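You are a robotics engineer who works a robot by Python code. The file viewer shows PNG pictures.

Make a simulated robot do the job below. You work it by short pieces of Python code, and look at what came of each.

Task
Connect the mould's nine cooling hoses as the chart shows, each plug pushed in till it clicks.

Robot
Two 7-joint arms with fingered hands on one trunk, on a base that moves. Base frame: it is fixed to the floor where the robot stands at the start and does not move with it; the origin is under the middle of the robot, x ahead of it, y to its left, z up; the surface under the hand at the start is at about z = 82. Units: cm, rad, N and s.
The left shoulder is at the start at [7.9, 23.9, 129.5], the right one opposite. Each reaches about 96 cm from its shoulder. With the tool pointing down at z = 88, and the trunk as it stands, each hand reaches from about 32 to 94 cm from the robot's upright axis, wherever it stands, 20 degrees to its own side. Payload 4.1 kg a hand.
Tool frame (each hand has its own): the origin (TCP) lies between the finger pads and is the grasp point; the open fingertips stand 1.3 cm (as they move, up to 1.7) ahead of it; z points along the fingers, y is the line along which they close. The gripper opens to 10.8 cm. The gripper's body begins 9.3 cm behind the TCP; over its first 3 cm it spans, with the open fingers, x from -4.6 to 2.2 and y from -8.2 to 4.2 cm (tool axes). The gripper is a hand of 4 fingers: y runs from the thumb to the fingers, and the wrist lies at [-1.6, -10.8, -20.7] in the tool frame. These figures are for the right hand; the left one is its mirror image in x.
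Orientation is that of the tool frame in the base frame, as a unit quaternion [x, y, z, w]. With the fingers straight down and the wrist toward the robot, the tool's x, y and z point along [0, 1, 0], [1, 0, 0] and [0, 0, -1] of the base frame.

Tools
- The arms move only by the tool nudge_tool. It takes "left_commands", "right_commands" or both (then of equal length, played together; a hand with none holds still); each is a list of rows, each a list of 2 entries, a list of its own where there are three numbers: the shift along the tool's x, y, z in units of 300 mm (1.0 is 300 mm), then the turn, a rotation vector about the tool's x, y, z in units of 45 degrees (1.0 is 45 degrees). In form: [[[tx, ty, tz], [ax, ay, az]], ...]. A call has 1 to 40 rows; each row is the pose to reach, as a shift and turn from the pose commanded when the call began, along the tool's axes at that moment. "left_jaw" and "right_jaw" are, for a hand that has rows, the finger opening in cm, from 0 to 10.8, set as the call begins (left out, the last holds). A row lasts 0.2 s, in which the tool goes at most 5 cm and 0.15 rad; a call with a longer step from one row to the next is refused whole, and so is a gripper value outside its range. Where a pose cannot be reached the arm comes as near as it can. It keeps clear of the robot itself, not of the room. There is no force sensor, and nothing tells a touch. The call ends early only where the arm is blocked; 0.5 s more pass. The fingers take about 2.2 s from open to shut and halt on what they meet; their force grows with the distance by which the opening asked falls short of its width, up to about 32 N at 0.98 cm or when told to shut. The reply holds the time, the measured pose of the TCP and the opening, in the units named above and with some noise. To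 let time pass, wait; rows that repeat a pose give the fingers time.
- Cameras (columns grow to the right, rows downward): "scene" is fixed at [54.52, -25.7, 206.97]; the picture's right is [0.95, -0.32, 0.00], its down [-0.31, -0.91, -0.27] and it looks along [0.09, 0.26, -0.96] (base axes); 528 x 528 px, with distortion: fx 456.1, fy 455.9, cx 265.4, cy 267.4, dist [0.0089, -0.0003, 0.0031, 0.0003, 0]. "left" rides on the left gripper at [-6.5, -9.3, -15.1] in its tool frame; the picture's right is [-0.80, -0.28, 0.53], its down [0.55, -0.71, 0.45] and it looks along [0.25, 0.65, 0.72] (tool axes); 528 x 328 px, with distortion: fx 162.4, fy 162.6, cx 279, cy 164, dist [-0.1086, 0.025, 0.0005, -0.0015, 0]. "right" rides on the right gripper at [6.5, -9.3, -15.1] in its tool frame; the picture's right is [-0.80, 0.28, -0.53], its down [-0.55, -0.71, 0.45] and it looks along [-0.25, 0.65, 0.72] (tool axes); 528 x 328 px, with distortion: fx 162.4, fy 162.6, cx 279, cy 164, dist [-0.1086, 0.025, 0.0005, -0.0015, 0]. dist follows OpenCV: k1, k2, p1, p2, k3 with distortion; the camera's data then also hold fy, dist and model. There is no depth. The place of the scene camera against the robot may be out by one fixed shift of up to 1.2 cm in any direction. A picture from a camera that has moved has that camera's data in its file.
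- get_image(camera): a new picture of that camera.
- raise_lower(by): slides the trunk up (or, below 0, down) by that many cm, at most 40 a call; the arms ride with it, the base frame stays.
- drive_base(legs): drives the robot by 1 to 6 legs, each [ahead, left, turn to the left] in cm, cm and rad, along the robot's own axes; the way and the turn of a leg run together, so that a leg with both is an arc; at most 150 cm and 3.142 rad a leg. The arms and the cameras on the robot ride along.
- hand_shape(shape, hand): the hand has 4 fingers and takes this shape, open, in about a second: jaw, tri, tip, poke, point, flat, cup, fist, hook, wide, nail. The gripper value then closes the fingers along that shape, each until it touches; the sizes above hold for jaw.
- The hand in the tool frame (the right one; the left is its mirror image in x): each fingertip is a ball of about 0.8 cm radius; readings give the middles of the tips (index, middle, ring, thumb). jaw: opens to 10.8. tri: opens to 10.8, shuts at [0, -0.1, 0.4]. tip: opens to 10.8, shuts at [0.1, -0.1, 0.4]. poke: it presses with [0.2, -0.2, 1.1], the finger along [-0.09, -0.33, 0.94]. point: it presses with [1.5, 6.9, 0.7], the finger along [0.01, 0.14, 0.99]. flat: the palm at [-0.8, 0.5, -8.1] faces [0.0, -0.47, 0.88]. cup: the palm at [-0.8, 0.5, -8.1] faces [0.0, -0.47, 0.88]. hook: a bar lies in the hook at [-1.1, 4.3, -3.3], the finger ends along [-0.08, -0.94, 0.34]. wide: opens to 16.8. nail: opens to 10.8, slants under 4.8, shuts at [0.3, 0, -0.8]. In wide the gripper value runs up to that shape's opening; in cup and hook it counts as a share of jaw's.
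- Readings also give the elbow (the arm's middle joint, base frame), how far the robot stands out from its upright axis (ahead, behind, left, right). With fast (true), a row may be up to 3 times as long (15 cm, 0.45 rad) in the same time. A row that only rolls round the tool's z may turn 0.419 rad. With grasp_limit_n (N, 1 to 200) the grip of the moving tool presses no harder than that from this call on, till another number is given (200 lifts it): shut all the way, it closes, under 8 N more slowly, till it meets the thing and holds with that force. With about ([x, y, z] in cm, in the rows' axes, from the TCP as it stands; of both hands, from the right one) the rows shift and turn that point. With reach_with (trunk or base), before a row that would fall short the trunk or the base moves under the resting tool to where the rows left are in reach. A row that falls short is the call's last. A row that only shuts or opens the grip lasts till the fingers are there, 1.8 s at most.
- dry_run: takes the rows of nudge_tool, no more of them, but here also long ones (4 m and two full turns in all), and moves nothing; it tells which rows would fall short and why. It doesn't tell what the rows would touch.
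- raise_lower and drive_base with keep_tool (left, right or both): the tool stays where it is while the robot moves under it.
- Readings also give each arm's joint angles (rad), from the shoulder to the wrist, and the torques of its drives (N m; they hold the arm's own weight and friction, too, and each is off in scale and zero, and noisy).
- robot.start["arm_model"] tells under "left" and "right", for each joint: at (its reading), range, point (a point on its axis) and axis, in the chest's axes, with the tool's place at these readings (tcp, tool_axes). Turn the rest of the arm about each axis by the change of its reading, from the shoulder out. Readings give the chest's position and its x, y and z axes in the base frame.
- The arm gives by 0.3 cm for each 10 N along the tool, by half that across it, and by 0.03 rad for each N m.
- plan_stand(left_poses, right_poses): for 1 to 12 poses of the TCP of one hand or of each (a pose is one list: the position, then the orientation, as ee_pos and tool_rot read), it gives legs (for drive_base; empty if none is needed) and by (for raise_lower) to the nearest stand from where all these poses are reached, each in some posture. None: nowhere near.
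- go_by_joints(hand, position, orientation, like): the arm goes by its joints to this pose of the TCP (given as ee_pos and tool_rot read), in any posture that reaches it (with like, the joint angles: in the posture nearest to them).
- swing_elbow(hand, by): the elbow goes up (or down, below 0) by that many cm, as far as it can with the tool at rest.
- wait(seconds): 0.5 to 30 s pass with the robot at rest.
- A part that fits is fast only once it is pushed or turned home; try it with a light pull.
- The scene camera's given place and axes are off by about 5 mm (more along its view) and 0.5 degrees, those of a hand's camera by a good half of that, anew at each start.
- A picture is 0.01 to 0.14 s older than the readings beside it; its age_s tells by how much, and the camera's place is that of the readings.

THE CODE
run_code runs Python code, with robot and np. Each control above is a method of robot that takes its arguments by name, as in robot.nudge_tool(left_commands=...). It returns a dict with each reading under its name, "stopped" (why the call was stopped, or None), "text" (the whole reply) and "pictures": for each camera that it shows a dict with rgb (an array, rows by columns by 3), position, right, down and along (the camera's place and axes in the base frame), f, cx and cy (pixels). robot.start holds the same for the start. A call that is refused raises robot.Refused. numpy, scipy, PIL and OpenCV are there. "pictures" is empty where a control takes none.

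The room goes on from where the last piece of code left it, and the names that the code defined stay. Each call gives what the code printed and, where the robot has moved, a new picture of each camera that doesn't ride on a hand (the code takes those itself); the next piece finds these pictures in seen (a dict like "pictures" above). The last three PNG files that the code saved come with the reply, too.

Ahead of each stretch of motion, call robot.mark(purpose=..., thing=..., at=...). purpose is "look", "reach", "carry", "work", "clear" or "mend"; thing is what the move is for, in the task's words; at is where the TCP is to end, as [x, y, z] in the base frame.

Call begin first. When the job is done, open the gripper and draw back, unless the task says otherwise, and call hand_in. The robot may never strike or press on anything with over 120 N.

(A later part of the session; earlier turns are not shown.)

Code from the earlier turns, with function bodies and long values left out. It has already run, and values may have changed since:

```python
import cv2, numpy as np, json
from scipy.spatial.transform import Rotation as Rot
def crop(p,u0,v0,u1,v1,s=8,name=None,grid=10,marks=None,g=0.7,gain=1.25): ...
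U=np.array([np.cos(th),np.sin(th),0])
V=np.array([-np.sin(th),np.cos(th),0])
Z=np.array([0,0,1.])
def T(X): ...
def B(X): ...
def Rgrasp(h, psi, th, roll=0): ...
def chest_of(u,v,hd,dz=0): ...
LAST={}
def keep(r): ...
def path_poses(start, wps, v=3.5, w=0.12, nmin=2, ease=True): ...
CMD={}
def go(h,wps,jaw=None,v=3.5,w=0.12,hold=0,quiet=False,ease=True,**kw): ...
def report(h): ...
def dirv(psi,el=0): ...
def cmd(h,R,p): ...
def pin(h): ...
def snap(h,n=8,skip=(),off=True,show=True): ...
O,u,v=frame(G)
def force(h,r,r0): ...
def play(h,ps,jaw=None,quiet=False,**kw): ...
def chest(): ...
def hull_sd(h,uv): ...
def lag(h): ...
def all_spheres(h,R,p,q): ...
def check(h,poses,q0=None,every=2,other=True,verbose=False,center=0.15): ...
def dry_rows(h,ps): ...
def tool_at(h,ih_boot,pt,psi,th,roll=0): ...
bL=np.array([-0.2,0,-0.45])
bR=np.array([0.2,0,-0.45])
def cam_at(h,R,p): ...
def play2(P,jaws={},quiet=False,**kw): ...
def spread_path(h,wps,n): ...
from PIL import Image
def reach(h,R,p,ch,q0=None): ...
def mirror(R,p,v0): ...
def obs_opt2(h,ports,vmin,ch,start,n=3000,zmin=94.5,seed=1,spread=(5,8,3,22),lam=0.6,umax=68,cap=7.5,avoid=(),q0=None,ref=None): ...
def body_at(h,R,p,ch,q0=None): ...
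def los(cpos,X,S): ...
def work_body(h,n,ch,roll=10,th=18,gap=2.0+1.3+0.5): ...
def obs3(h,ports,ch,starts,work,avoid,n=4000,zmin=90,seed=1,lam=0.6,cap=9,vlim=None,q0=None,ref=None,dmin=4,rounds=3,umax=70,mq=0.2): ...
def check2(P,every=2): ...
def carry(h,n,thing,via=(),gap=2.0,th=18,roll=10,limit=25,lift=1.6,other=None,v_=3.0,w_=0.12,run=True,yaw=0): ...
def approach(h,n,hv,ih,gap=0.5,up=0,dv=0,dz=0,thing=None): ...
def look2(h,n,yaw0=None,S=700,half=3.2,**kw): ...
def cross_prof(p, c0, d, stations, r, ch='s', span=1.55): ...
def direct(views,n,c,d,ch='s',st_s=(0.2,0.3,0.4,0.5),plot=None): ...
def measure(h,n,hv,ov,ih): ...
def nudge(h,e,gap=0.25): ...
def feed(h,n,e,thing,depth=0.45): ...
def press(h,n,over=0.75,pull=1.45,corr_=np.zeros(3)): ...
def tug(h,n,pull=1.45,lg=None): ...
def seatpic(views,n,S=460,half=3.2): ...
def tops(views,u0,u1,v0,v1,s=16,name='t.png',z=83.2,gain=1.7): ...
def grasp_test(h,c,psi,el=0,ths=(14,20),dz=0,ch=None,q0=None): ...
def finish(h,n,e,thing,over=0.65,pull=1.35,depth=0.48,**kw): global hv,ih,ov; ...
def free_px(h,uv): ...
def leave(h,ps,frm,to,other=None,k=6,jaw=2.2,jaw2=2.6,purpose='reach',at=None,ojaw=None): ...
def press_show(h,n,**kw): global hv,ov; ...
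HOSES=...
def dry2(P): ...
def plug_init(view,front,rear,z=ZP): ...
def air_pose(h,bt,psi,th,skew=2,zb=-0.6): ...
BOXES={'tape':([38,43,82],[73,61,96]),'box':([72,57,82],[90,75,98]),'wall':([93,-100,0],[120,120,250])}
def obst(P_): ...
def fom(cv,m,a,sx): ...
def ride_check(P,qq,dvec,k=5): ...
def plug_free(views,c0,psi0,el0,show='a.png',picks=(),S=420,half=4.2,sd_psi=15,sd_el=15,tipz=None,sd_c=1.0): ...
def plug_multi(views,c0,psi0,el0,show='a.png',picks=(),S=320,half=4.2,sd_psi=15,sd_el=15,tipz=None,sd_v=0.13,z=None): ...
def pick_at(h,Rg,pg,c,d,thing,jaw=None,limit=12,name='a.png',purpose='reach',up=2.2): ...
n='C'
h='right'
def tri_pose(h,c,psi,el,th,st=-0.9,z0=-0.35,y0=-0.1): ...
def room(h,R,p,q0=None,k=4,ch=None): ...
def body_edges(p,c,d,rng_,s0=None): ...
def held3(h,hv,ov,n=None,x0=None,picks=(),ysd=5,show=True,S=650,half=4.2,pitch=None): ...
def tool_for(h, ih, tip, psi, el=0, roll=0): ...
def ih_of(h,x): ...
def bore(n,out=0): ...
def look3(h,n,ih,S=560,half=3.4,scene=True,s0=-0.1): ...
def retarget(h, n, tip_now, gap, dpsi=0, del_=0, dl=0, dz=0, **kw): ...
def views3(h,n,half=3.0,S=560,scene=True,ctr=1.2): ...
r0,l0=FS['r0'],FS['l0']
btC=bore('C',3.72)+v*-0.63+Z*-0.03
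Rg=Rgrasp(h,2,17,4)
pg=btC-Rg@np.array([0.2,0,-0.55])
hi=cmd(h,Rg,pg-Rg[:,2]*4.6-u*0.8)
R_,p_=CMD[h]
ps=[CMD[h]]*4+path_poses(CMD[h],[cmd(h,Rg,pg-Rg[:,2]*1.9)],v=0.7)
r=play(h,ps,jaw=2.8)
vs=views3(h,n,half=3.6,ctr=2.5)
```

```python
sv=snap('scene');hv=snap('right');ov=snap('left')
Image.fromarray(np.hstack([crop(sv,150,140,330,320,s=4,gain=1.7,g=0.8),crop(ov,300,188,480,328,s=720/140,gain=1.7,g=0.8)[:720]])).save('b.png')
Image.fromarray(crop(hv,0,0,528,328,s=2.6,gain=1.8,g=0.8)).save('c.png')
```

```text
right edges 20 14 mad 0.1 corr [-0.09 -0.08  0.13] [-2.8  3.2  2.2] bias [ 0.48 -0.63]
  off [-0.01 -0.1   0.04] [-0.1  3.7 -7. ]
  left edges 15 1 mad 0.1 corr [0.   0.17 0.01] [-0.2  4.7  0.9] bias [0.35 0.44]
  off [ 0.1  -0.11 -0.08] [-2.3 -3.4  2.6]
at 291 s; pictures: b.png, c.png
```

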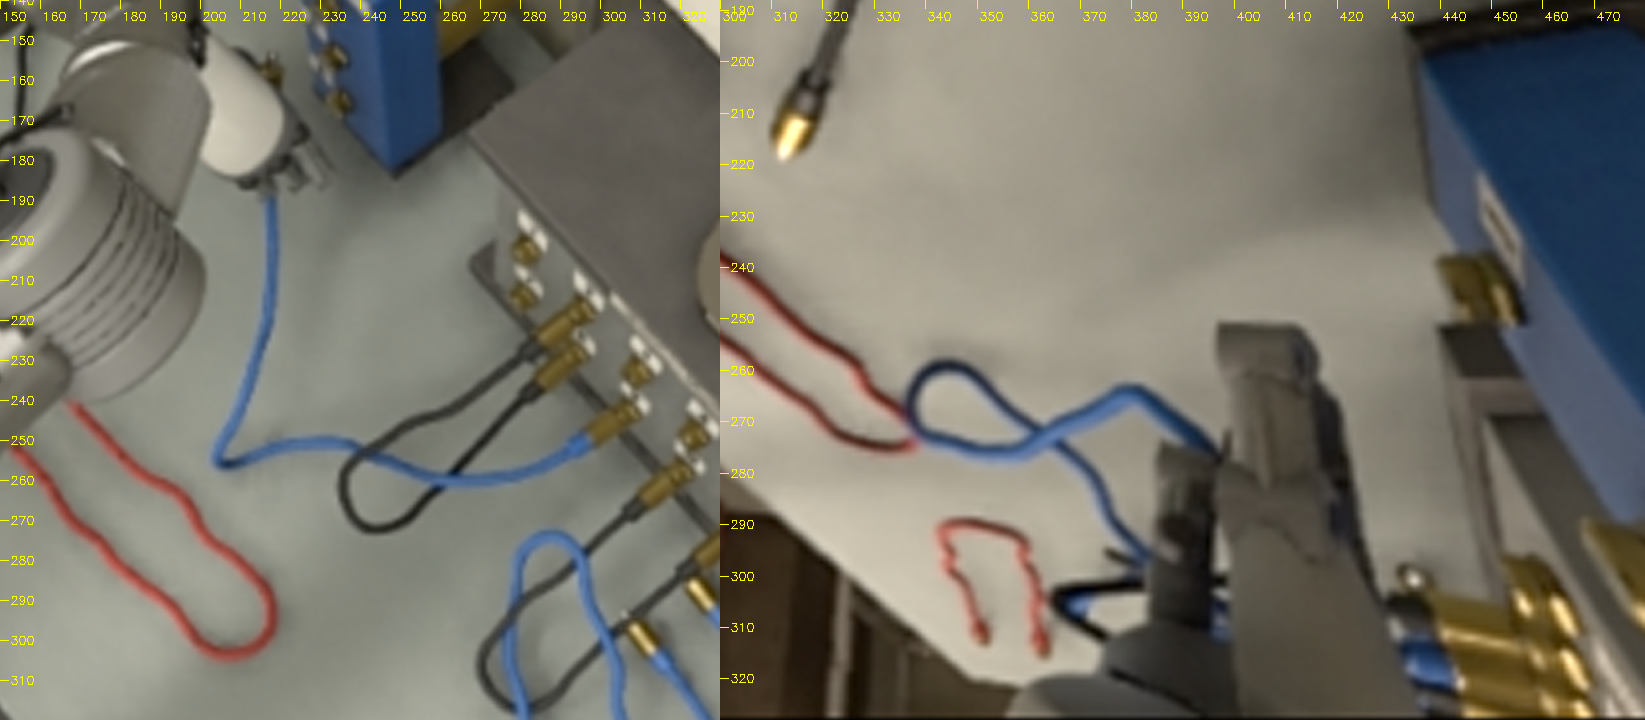

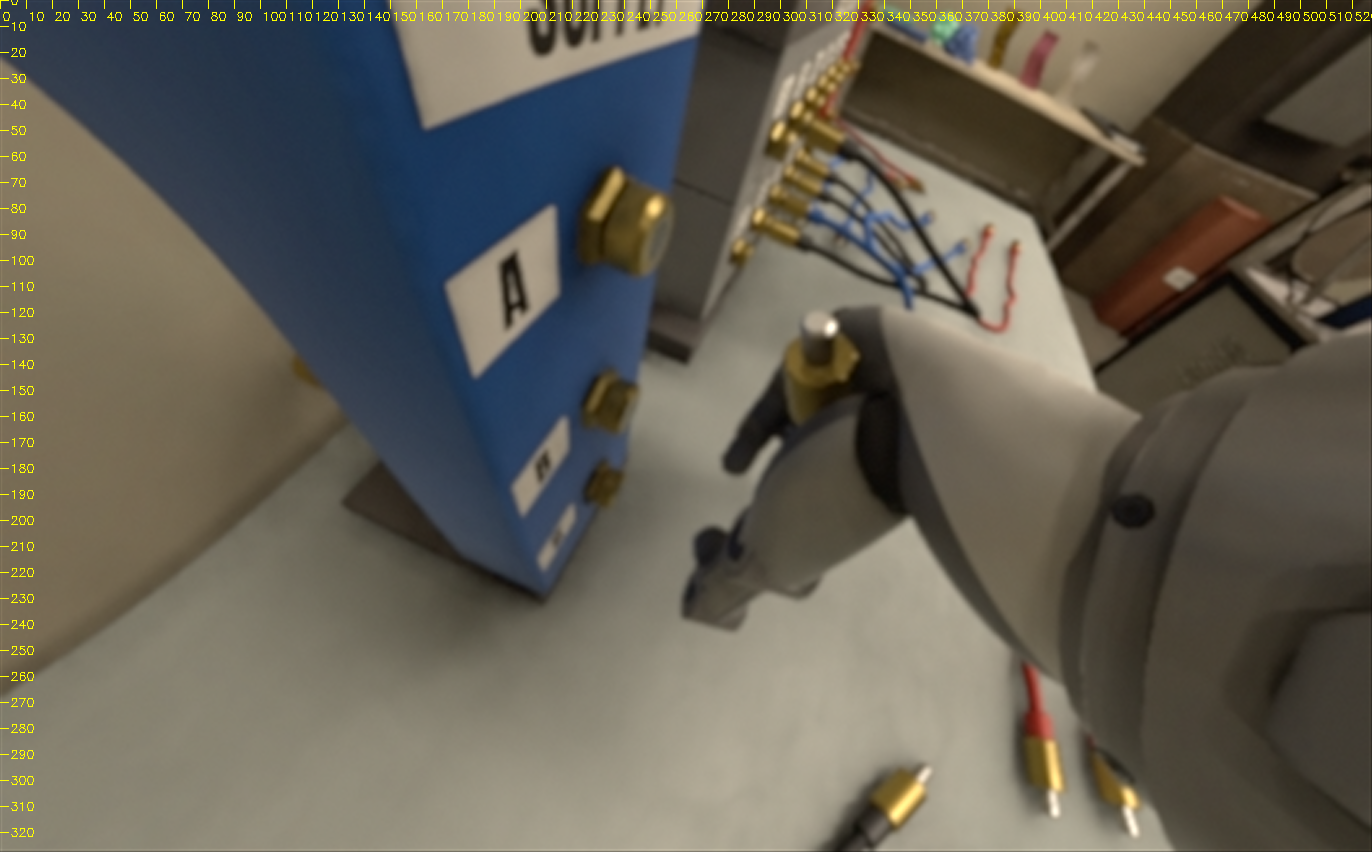

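```python
print(LAST['right_fingertips'])
Rr=Rgrasp(h,38,3,3);pr=B([64.8,-0.5,85.3])
R_,p_=CMD[h]
ps=path_poses(CMD[h],[(Rot.from_matrix([R_,Rr]).mean().as_matrix(),B([66,5.5,88])),cmd(h,Rr,pr)],v=2.0,w=0.09);check(h,ps,every=1);dry_rows(h,ps)
for y_,x_ in [(6.2,0.9),(6.2,-1),(-6.1,-0.7)]:
    c=pr+Rr@np.array([x_,y_,0.4]);D=obst(c);k=min(D,key=D.get);print(T(c).round(1),k,round(D[k],1),round(D['h_k2'],1))
ch=chest()
for ro in (-20,-28,-35):
    R,p=tool_at(h,bR,T(bore('C',2.6)),-3,16,ro);print(ro,room(h,R,p),T(cam_at(h,R,p)['position']).round(0),T(p+R@np.array([-1.6,-10.8,-20.7])).round(0))
```

```text
[[0.26, 2.19, -0.69], [-1.05, -0.45, -5.02], [-2.7, -0.85, -6.04], [0.01, -2.27, -0.97]]
rows 10 margin 0.55 ik err 0.0 q end [1.73, 0.64, -2.0, 1.6, -1.87, 1.23, -0.81]
   [(3.4, ('thumbIP', 'table'), 9), (3.5, ('dip', 'table'), 9), (3.8, ('mid', 'table'), 9), (4.2, ('ring', 'table'), 9), (4.3, ('cam', 'supply'), 0), (4.9, ('thenar', 'sB'), 0), (5.0, ('thumbIP', 'sC'), 0)]
  dry: every row is in reach
[69.3 -4.8 84.6] table 2.1 10.1
[67.8 -6.  84.5] table 2.0 9.0
[60.5  3.9 85.2] table 2.7 17.7
-20 (0.23, [(2.4, ('mcp', 'sB')), (2.7, ('dip', 'sC')), (3.0, ('pip', 'sB')), (3.0, ('thumbIP', 'sC'))]) [ 75.  25. 100.] [ 66.  28. 103.]
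-28 (0.15, [(2.4, ('mcp', 'sB')), (2.6, ('pip', 'sB')), (2.7, ('dip', 'sC')), (3.0, ('thumbIP', 'sC'))]) [75. 27. 98.] [ 66.  30. 100.]
-35 (0.03, [(2.3, ('pip', 'sB')), (2.6, ('mcp', 'sB')), (2.7, ('dip', 'sC')), (3.1, ('thumbIP', 'sC'))]) [75. 28. 96.] [66. 31. 98.]
at 291 s; pictures: scene
```

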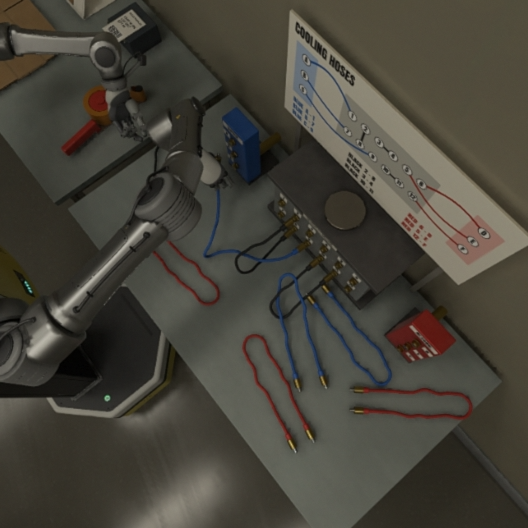

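```python
robot.mark(purpose='mend',thing='blue hose C-9, hooked in the fingers: set it down',at=pr.round(1).tolist())
r=play(h,ps)
a=snap('right',off=False,show=False)
r=keep(robot.hand_shape(shape='jaw',hand='right'));print(r['right_fingertips'])
sv=snap('scene');hv=snap('right');ov=snap('left')
Image.fromarray(np.hstack([crop(sv,150,140,330,320,s=4,gain=1.7,g=0.8),crop(ov,300,188,480,328,s=720/140,gain=1.7,g=0.8)[:720]])).save('b.png')
Image.fromarray(np.hstack([crop(a,150,60,450,328,s=2.6,gain=1.8,g=0.8),crop(hv,150,60,450,328,s=2.6,gain=1.8,g=0.8)])).save('c.png')
```

```text
right t 294.3 T [64.63 -0.4  85.29] err [-0.23 -0.03  0.07] [-0.14  0.03 -0.01] [-2.  4. -3.] w 2.75 tips [0.26, 2.19, -0.69] [0.01, -2.27, -0.97] 
  q [1.78, 0.63, -2.05, 1.61, -1.84, 1.2, -0.78] tau [21.1, 5.55, 6.29, -2.71, -0.18, 0.23, -0.09] chest z 118.43
[[0.8, 5.8, 0.51], [-0.98, 6.18, 0.44], [-2.87, 4.88, 0.23], [-0.72, -6.09, 0.14]]
  right edges 79 8 mad 0.08 corr [ 0.02 -0.13 -0.05] [-2.8 -2.8  1.9] bias [0.41 0.18]
  off [-0.04  0.02  0.06] [ 4.8  1.5 -5.8]
  left edges 11 1 mad 0.07 corr [ 0.    0.06 -0.02] [0.2 2.  0.6] bias [0.34 0.11]
  off [ 0.1   0.01 -0.11] [-1.2 -1.4  1.1]
at 297 s; pictures: scene, b.png, c.png
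```

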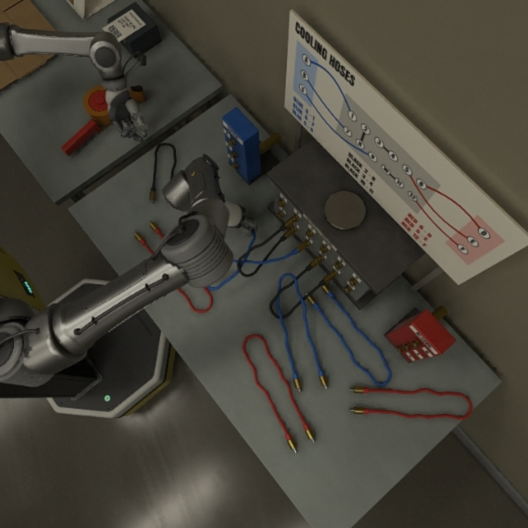

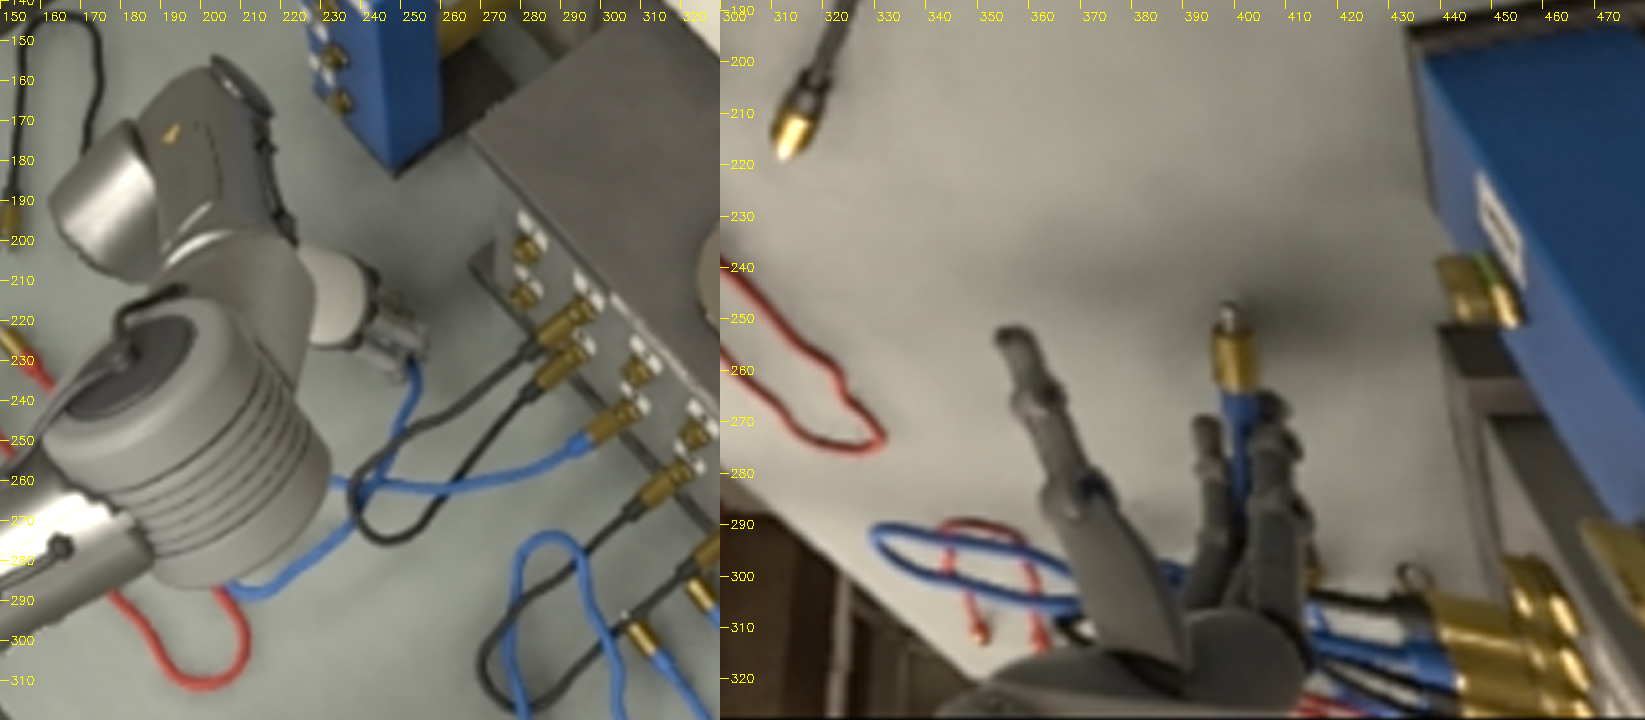

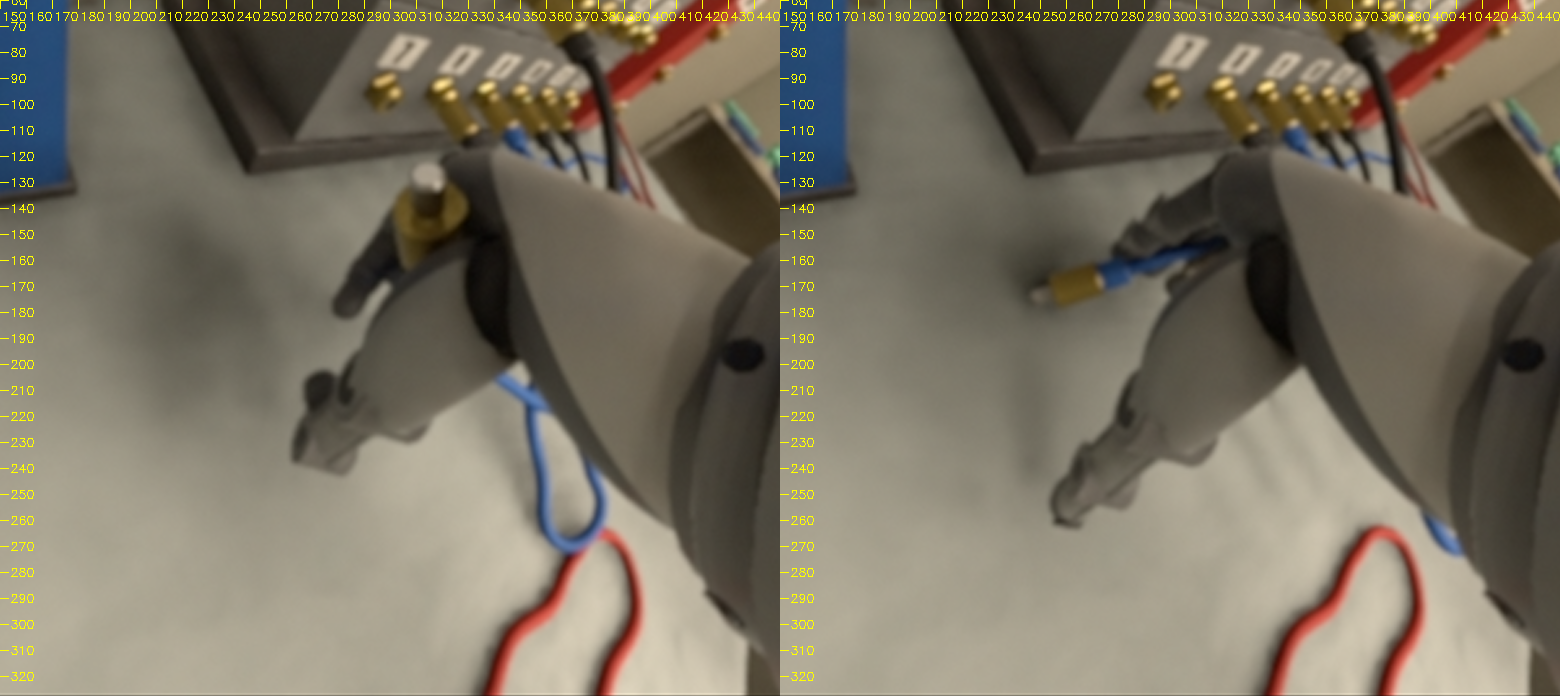

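```python
R_,p_=CMD[h]
r=go(h,[(R_,p_+Z*2.5),(R_,p_+Z*7+V*1.0-U*1.0)],v=1.0);print(r['right_fingertips'])
sv=snap('scene');hv=snap('right');ov=snap('left')
Image.fromarray(np.hstack([crop(sv,150,140,330,320,s=4,gain=1.7,g=0.8),crop(ov,300,188,480,328,s=720/140,gain=1.7,g=0.8)[:720]])).save('b.png')
Image.fromarray(crop(hv,150,60,450,328,s=3.2,gain=1.8,g=0.8)).save('c.png')
```

```text
right t 299.2 T [63.71  0.58 92.18] err [-0.12  0.03 -0.09] [-0.08 -0.07 -0.07] [ 4.  3. -6.] w 10.57 tips [0.76, 6.1, 0.41] [-0.71, -6.14, 0.17] 
  q [1.88, 0.7, -2.0, 1.69, -1.75, 1.26, -0.82] tau [21.33, 5.36, 6.7, -3.8, -0.4, 0.29, -0.22] chest z 118.43
[[0.76, 6.1, 0.41], [-0.84, 6.07, 0.56], [-2.84, 6.34, 0.03], [-0.71, -6.14, 0.17]]
  right edges 80 11 mad 0.09 corr [ 0.04 -0.18 -0.02] [-2.4 -0.6  0.5] bias [ 0.45 -0.09]
  off [-0.02 -0.01  0.01] [ 6.   3.9 -7.2]
  left edges 13 1 mad 0.08 corr [ 0.04  0.27 -0.04] [-0.7  4.2  0.3] bias [0.3  0.32]
  off [ 0.11 -0.18  0.02] [-2.4 -2.4  2.8]
at 299 s; pictures: scene, b.png, c.png
```

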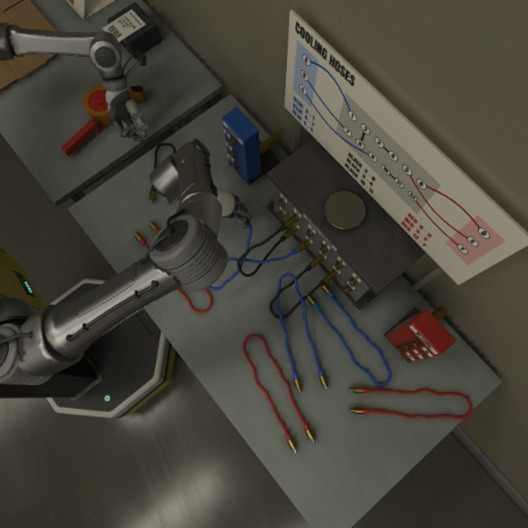

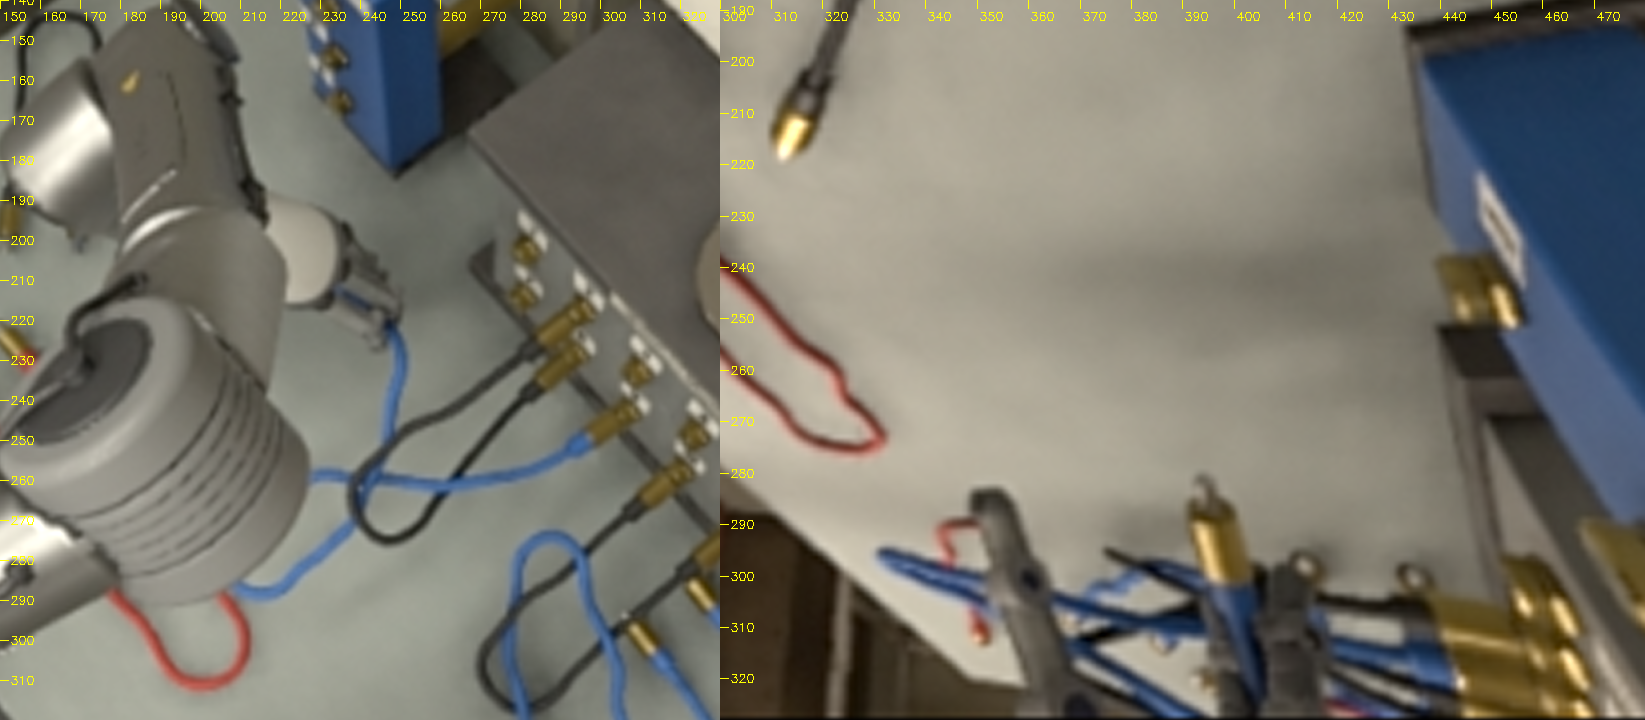

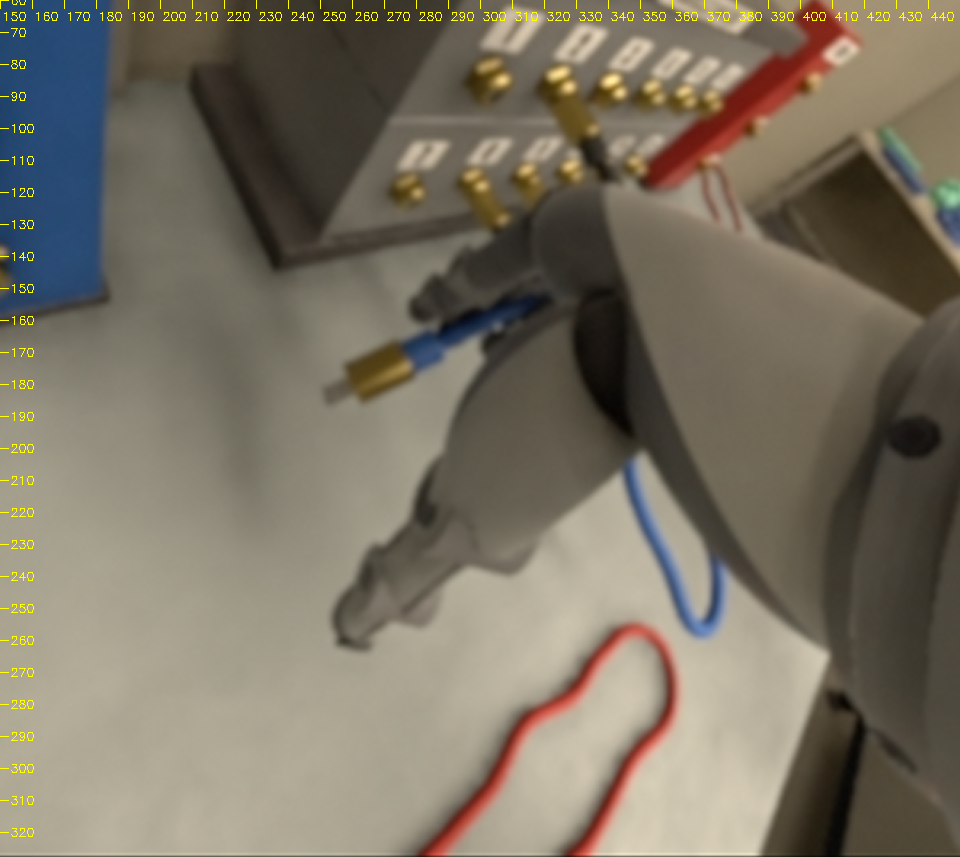

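```python
R_,p_=CMD[h]
r=go(h,[(R_,p_-Z*6.6+V*1.5+U*0.6)],v=1.6,quiet=True)
r=keep(robot.hand_shape(shape='tri',hand='right'));print(r['right_fingertips'])
sv=snap('scene');hv=snap('right');ov=snap('left')
Image.fromarray(np.hstack([crop(sv,150,140,330,320,s=4,gain=1.7,g=0.8),crop(ov,300,188,480,328,s=720/140,gain=1.7,g=0.8)[:720]])).save('b.png')
Image.fromarray(crop(hv,150,60,450,328,s=2.6,gain=1.8,g=0.8)).save('c.png')
```

```text
[[0.88, 6.21, 0.44], [-1.02, 6.21, 0.41], [-2.7, -0.78, -5.42], [-0.71, -6.14, 0.17]]
  right edges 74 14 mad 0.1 corr [-0.1  -0.21  0.01] [-1.8 -1.2  1.9] bias [0.41 0.13]
  off [ 0.04 -0.04  0.02] [ 3.   2.6 -4. ]
  left edges 14 1 mad 0.06 corr [ 0.03  0.19 -0.02] [-0.4  3.9  0.8] bias [0.31 0.46]
  off [ 0.11 -0.13 -0.04] [-2.2 -2.6  2.2]
at 303 s; pictures: scene, b.png, c.png
```

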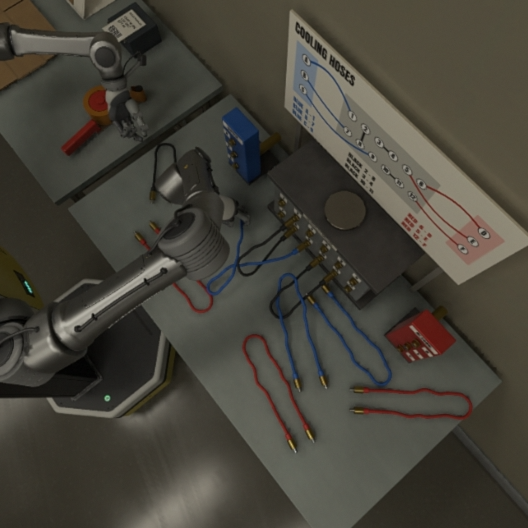

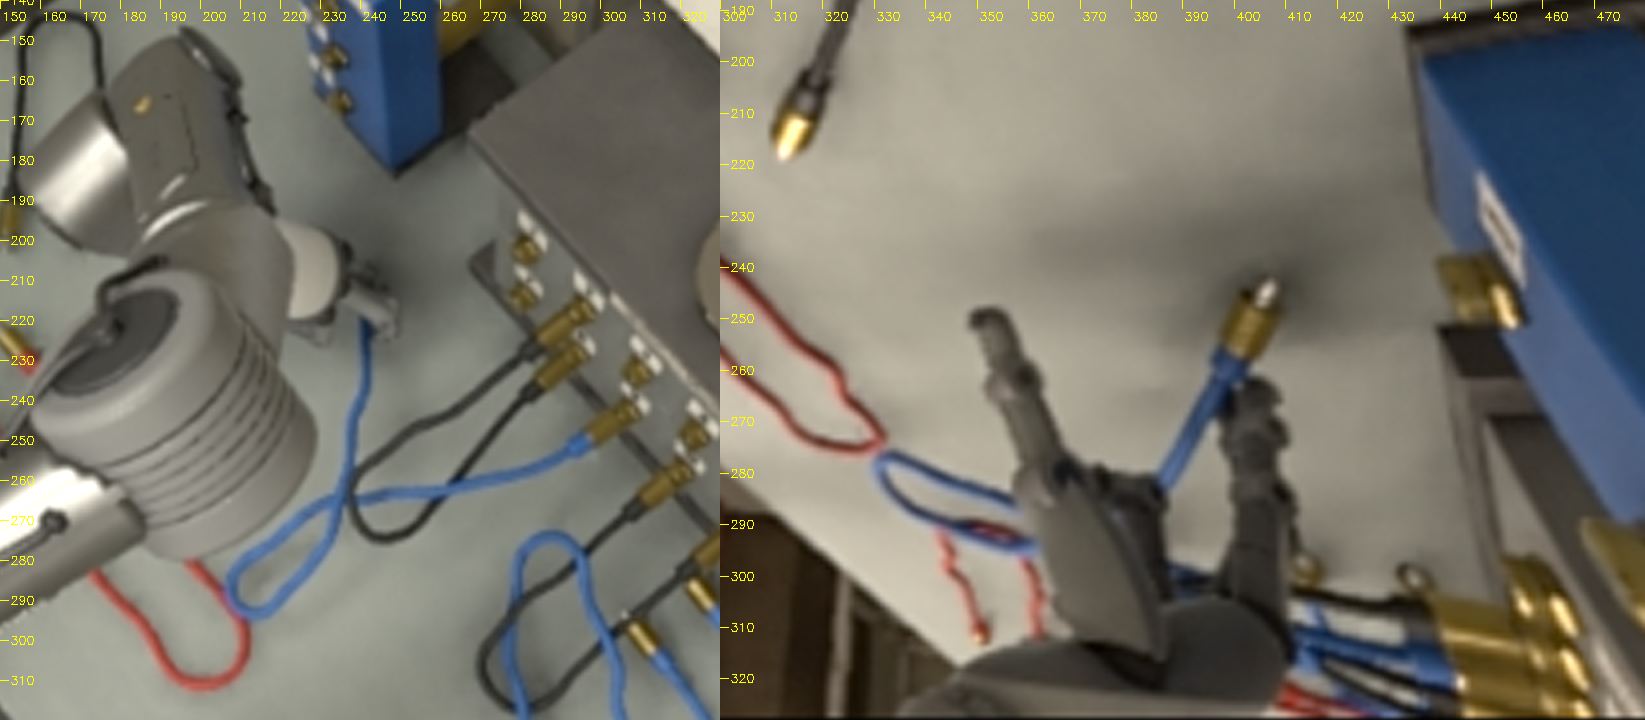

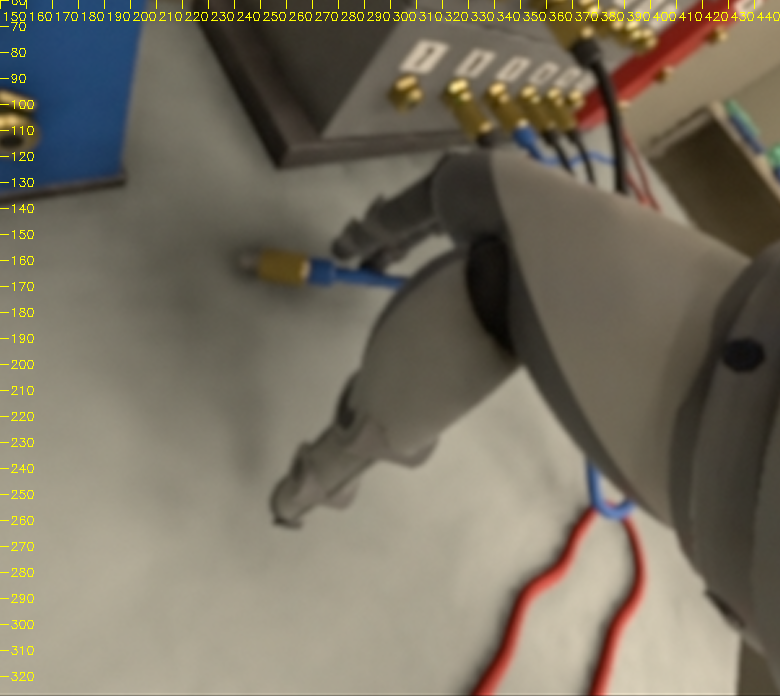

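```python
c0,p0_=plug_init(hv,(239,161),(258,163),z=83.7);print(T(c0),p0_)
b1b,b1b_ps,b1b_el=plug_multi([hv,ov],c0,52,-25,tipz=82.72,S=420,sd_psi=5,sd_el=6)
bt=b1b-dirv(b1b_ps,b1b_el)*1.97
def air_pose(h,bt,psi,th,skew=2,zb=-0.6,roll=0,el=0):
    sx=1 if h=='right' else -1;R=Rgrasp(h,psi-skew*sx,th);R=Rot.from_rotvec(dirv(psi,el)*np.radians(roll*sx)).as_matrix()@R;return R,bt-R@(pin(h)*[1,1,0]+[0,0,zb])
Rg,pg=air_pose(h,bt,b1b_ps,-10,roll=12,el=b1b_el,zb=-0.75)
for vb,dz_ in [(14,-11),(22,-11),(28,-11),(22,-20),(28,-20)]:
    ch3=chest_of(2,vb,0,dz_);print(vb,dz_,'pick',reach(h,Rg,pg,ch3),end=' ')
    for ro in (-25,-35):
        R,p=tool_at(h,bR,T(bore('C',2.6)),-3,16,ro);print(ro,reach(h,R,p,ch3),end=' ')
    print()
print(room(h,Rg,pg))
```

```text
[70.02865454  2.13621482 83.7       ] 67.56585599979395
plug [ 6.935e+01  8.200e-01  8.387e+01  4.902e+01 -2.688e+01  1.000e-02] [22, 20] boot [68.21 -0.49 84.75] tip z 82.74 offs [-0.04 -0.06  0.06  0.03]
14 -11 pick (0.68, 1.25, 2.4, 'w6') -25 (0.14, 0.42, 8.6, 'w6') -35 None 
22 -11 pick (0.71, 1.32, 2.9, 'w6') -25 (0.21, 0.79, 8.3, 'fore') -35 (0.11, 0.64, 8.3, 'w6') 
28 -11 pick (0.71, 1.34, 3.5, 'w6') -25 (0.27, 0.96, 8.4, 'fore') -35 (0.16, 0.84, 8.3, 'w6') 
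22 -20 pick (0.53, 1.39, 3.4, 'w6') -25 (0.2, 0.92, 8.4, 'fore') -35 (0.1, 0.82, 8.3, 'w6') 
28 -20 pick (0.56, 1.41, 4.1, 'w6') -25 (0.25, 1.07, 8.5, 'fore') -35 (0.17, 0.99, 8.3, 'w6') 
(0.59, [(2.4, ('w6', 'supply')), (2.9, ('cam', 'sA')), (3.3, ('mcp', 'mould')), (3.7, ('pip', 'foot'))])
at 303 s; pictures: a.png
```

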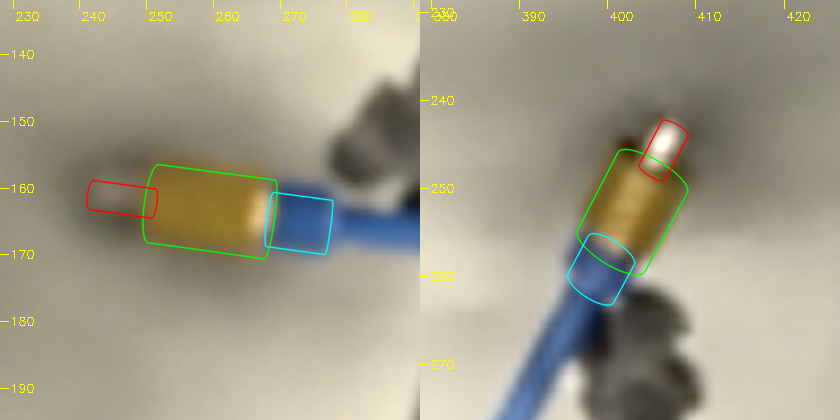

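```python
Rg,pg=air_pose(h,bt,b1b_ps,-9,roll=16,el=b1b_el,zb=-0.75)
ch3=chest_of(2,26,0,-11);print(room(h,Rg,pg,ch=ch3))
R_,p_=CMD[h];hi=(Rg,pg+Z*9.5-U*3.2-V*0.5)
psR=path_poses(CMD[h],[(R_,p_+Z*4+V*0.5),cmd(h,*hi)],v=2.2)
psL=spread_path('left',[(CMD['left'][0],CMD['left'][1]+Z*6-U*3.5)],len(psR))
P={h:psR,'left':psL};check2(P,1)
if dry2(P):
    robot.mark(purpose='mend',thing='second plug of the blue hose C-9',at=pg.round(1).tolist())
    r=play2(P,quiet=True)
    sv=snap('scene');hv=snap('right',off=False,show=False)
    Image.fromarray(crop(hv,150,60,450,328,s=2.6,gain=1.8,g=0.8)).save('c.png')
```

```text
(0.55, [(2.0, ('cam', 'sA')), (2.9, ('mcp', 'mould')), (3.0, ('w6', 'top')), (3.6, ('pip', 'foot'))])
rows 8 margins {'right': np.float64(0.56), 'left': np.float64(0.62)} ik 0.0 {'right': [1.8, 0.7, -1.9, 1.4, -1.5, 1.4, -1.3], 'left': [1.2, 1.2, -1.2, 1.6, -1.0, 1.4, -0.9]}
  arms (17.7, (0, 'thumbIP', 'cam')) [(1.2, ('l', 'mcp', 'tape'), 0), (4.0, ('l', 'wrist', 'tape'), 0), (4.5, ('r', 'thumbIP', 'table'), 0), (4.6, ('r', 'dip', 'table'), 0), (4.7, ('l', 'pip', 'tape'), 1), (4.9, ('r', 'mid', 'table'), 0)]
  dry2: every row is in reach
at 305 s; pictures: scene, c.png
```

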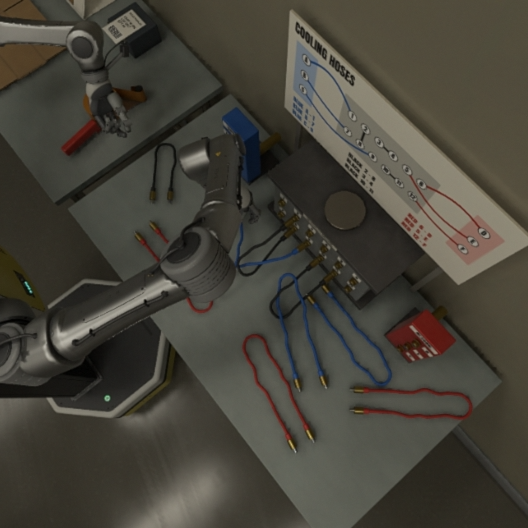

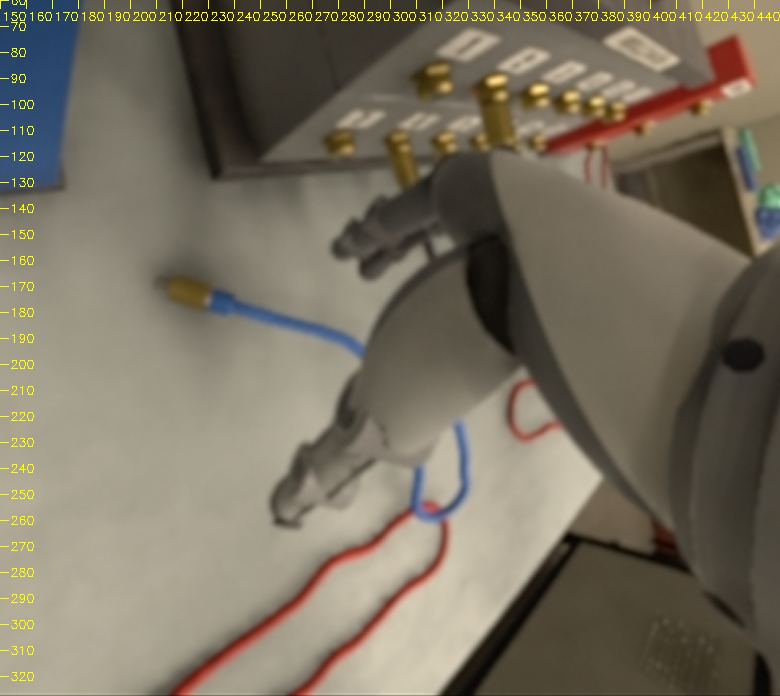

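```python
import inspect
names=['snap','cmd','go','play','play2','spread_path','path_poses','release_path','leave','Rgrasp','tool_at','tool_for','nail_pose','air_pose','boot_of','dirv','plug_init','plug_on_table','plug_multi','pick','pick_at','carry','held1','show_held','aim','approach']
names=['look2','look3','measure','direct','nudge','retarget','views3','feed','press','press_show','tug','finish','seatpic','force','lag','rel','bore']
names=['clear','room','reach','grasp_test','check','check2','dry_rows','dry2','ride_check','chest_of','work_body','body_at','mirror','obs3','obst','tops','top','crop','overlay','zooms','pk','show_plug','tips','onz','keep','sync','report']
names=['snap','cmd','go','play','play2','spread_path','path_poses','release_path','leave','Rgrasp','tool_at','tool_for','nail_pose']
print(bR,bL,HOSES.keys(),BOXES)
sc=snap('scene',n=6);tops([sc],30,90,-75,37,s=12)
report('right');report('left')
```

```text
(h, ports, ch, starts, work, avoid, n=4000, zmin=90, seed=1, lam=0.6, cap=9, vlim=None, q0=None, ref=None, dmin=4, rounds=3, umax=70, mq=0.2)
[ 0.2   0.   -0.45] [-0.2   0.   -0.45] dict_keys(['k2', 'k3', 'b2', 'b1']) {'tape': ([38, 43, 82], [73, 61, 92]), 'box': ([72, 57, 82], [90, 75, 98]), 'wall': ([93, -100, 0], [120, 120, 250])}
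right t 304.6 T [64.47 -1.03 93.61] err [-0.19  0.06  0.05] [-0.24 -0.04  0.11] [-1. -5.  1.] w 10.5 tips [0.88, 6.21, 0.44] [-0.71, -6.14, 0.17] 
  q [1.82, 0.74, -1.94, 1.47, -1.51, 1.35, -1.32] tau [22.95, 5.82, 6.64, -2.96, 0.09, 0.12, -0.1] chest z 118.43
left t 304.6 T [56.22 32.3  98.62] err [ 0.23 -0.07 -0.1 ] [ 0.03 -0.16 -0.18] [-1.  0.  1.] w 2.61 tips [-0.2, 2.04, -0.72] [0.03, -2.15, -0.85] 
  q [1.12, 1.22, -1.18, 1.63, -1.02, 1.4, -0.86] tau [19.48, 11.31, 9.37, 0.03, 1.56, 0.02, 0.04] chest z 118.43
at 305 s; pictures: t.png
```

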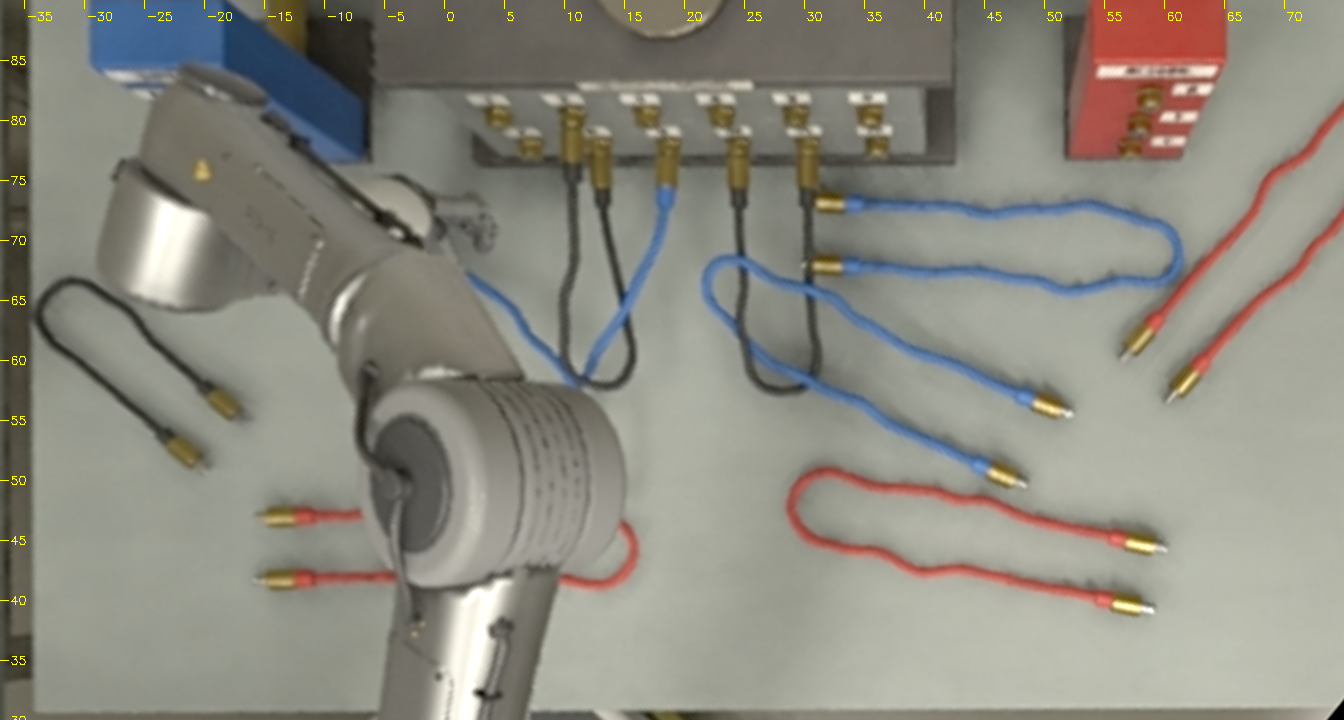

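```python
hv=snap('right',n=6,off=False);ov=snap('left',n=6,off=False)
Image.fromarray(np.vstack([crop(hv,0,0,528,328,s=2.4,grid=40,gain=1.6),crop(ov,0,0,528,328,s=2.4,grid=40,gain=1.6)])).save('a.png')
crop(sc,60,60,460,400,s=3,name='b.png',grid=20)
print(HOSES['b1'])
```

```text
right edges 56 29 mad 0.13 corr [ 0.19 -0.09 -0.01] [-0.7 -5.9 -0.7] bias [ 0.44 -0.37]
  left edges 20 0 mad 0.12 corr [ 0.04  0.43 -0.03] [0.1 1.5 1.2] bias [0.26 0.  ]
[(71.5, -19.9, 89.2), (64, -16.5, 88), (57, -11, 86.5), (51, -9.5, 85)]
at 305 s; pictures: a.png, b.png
```

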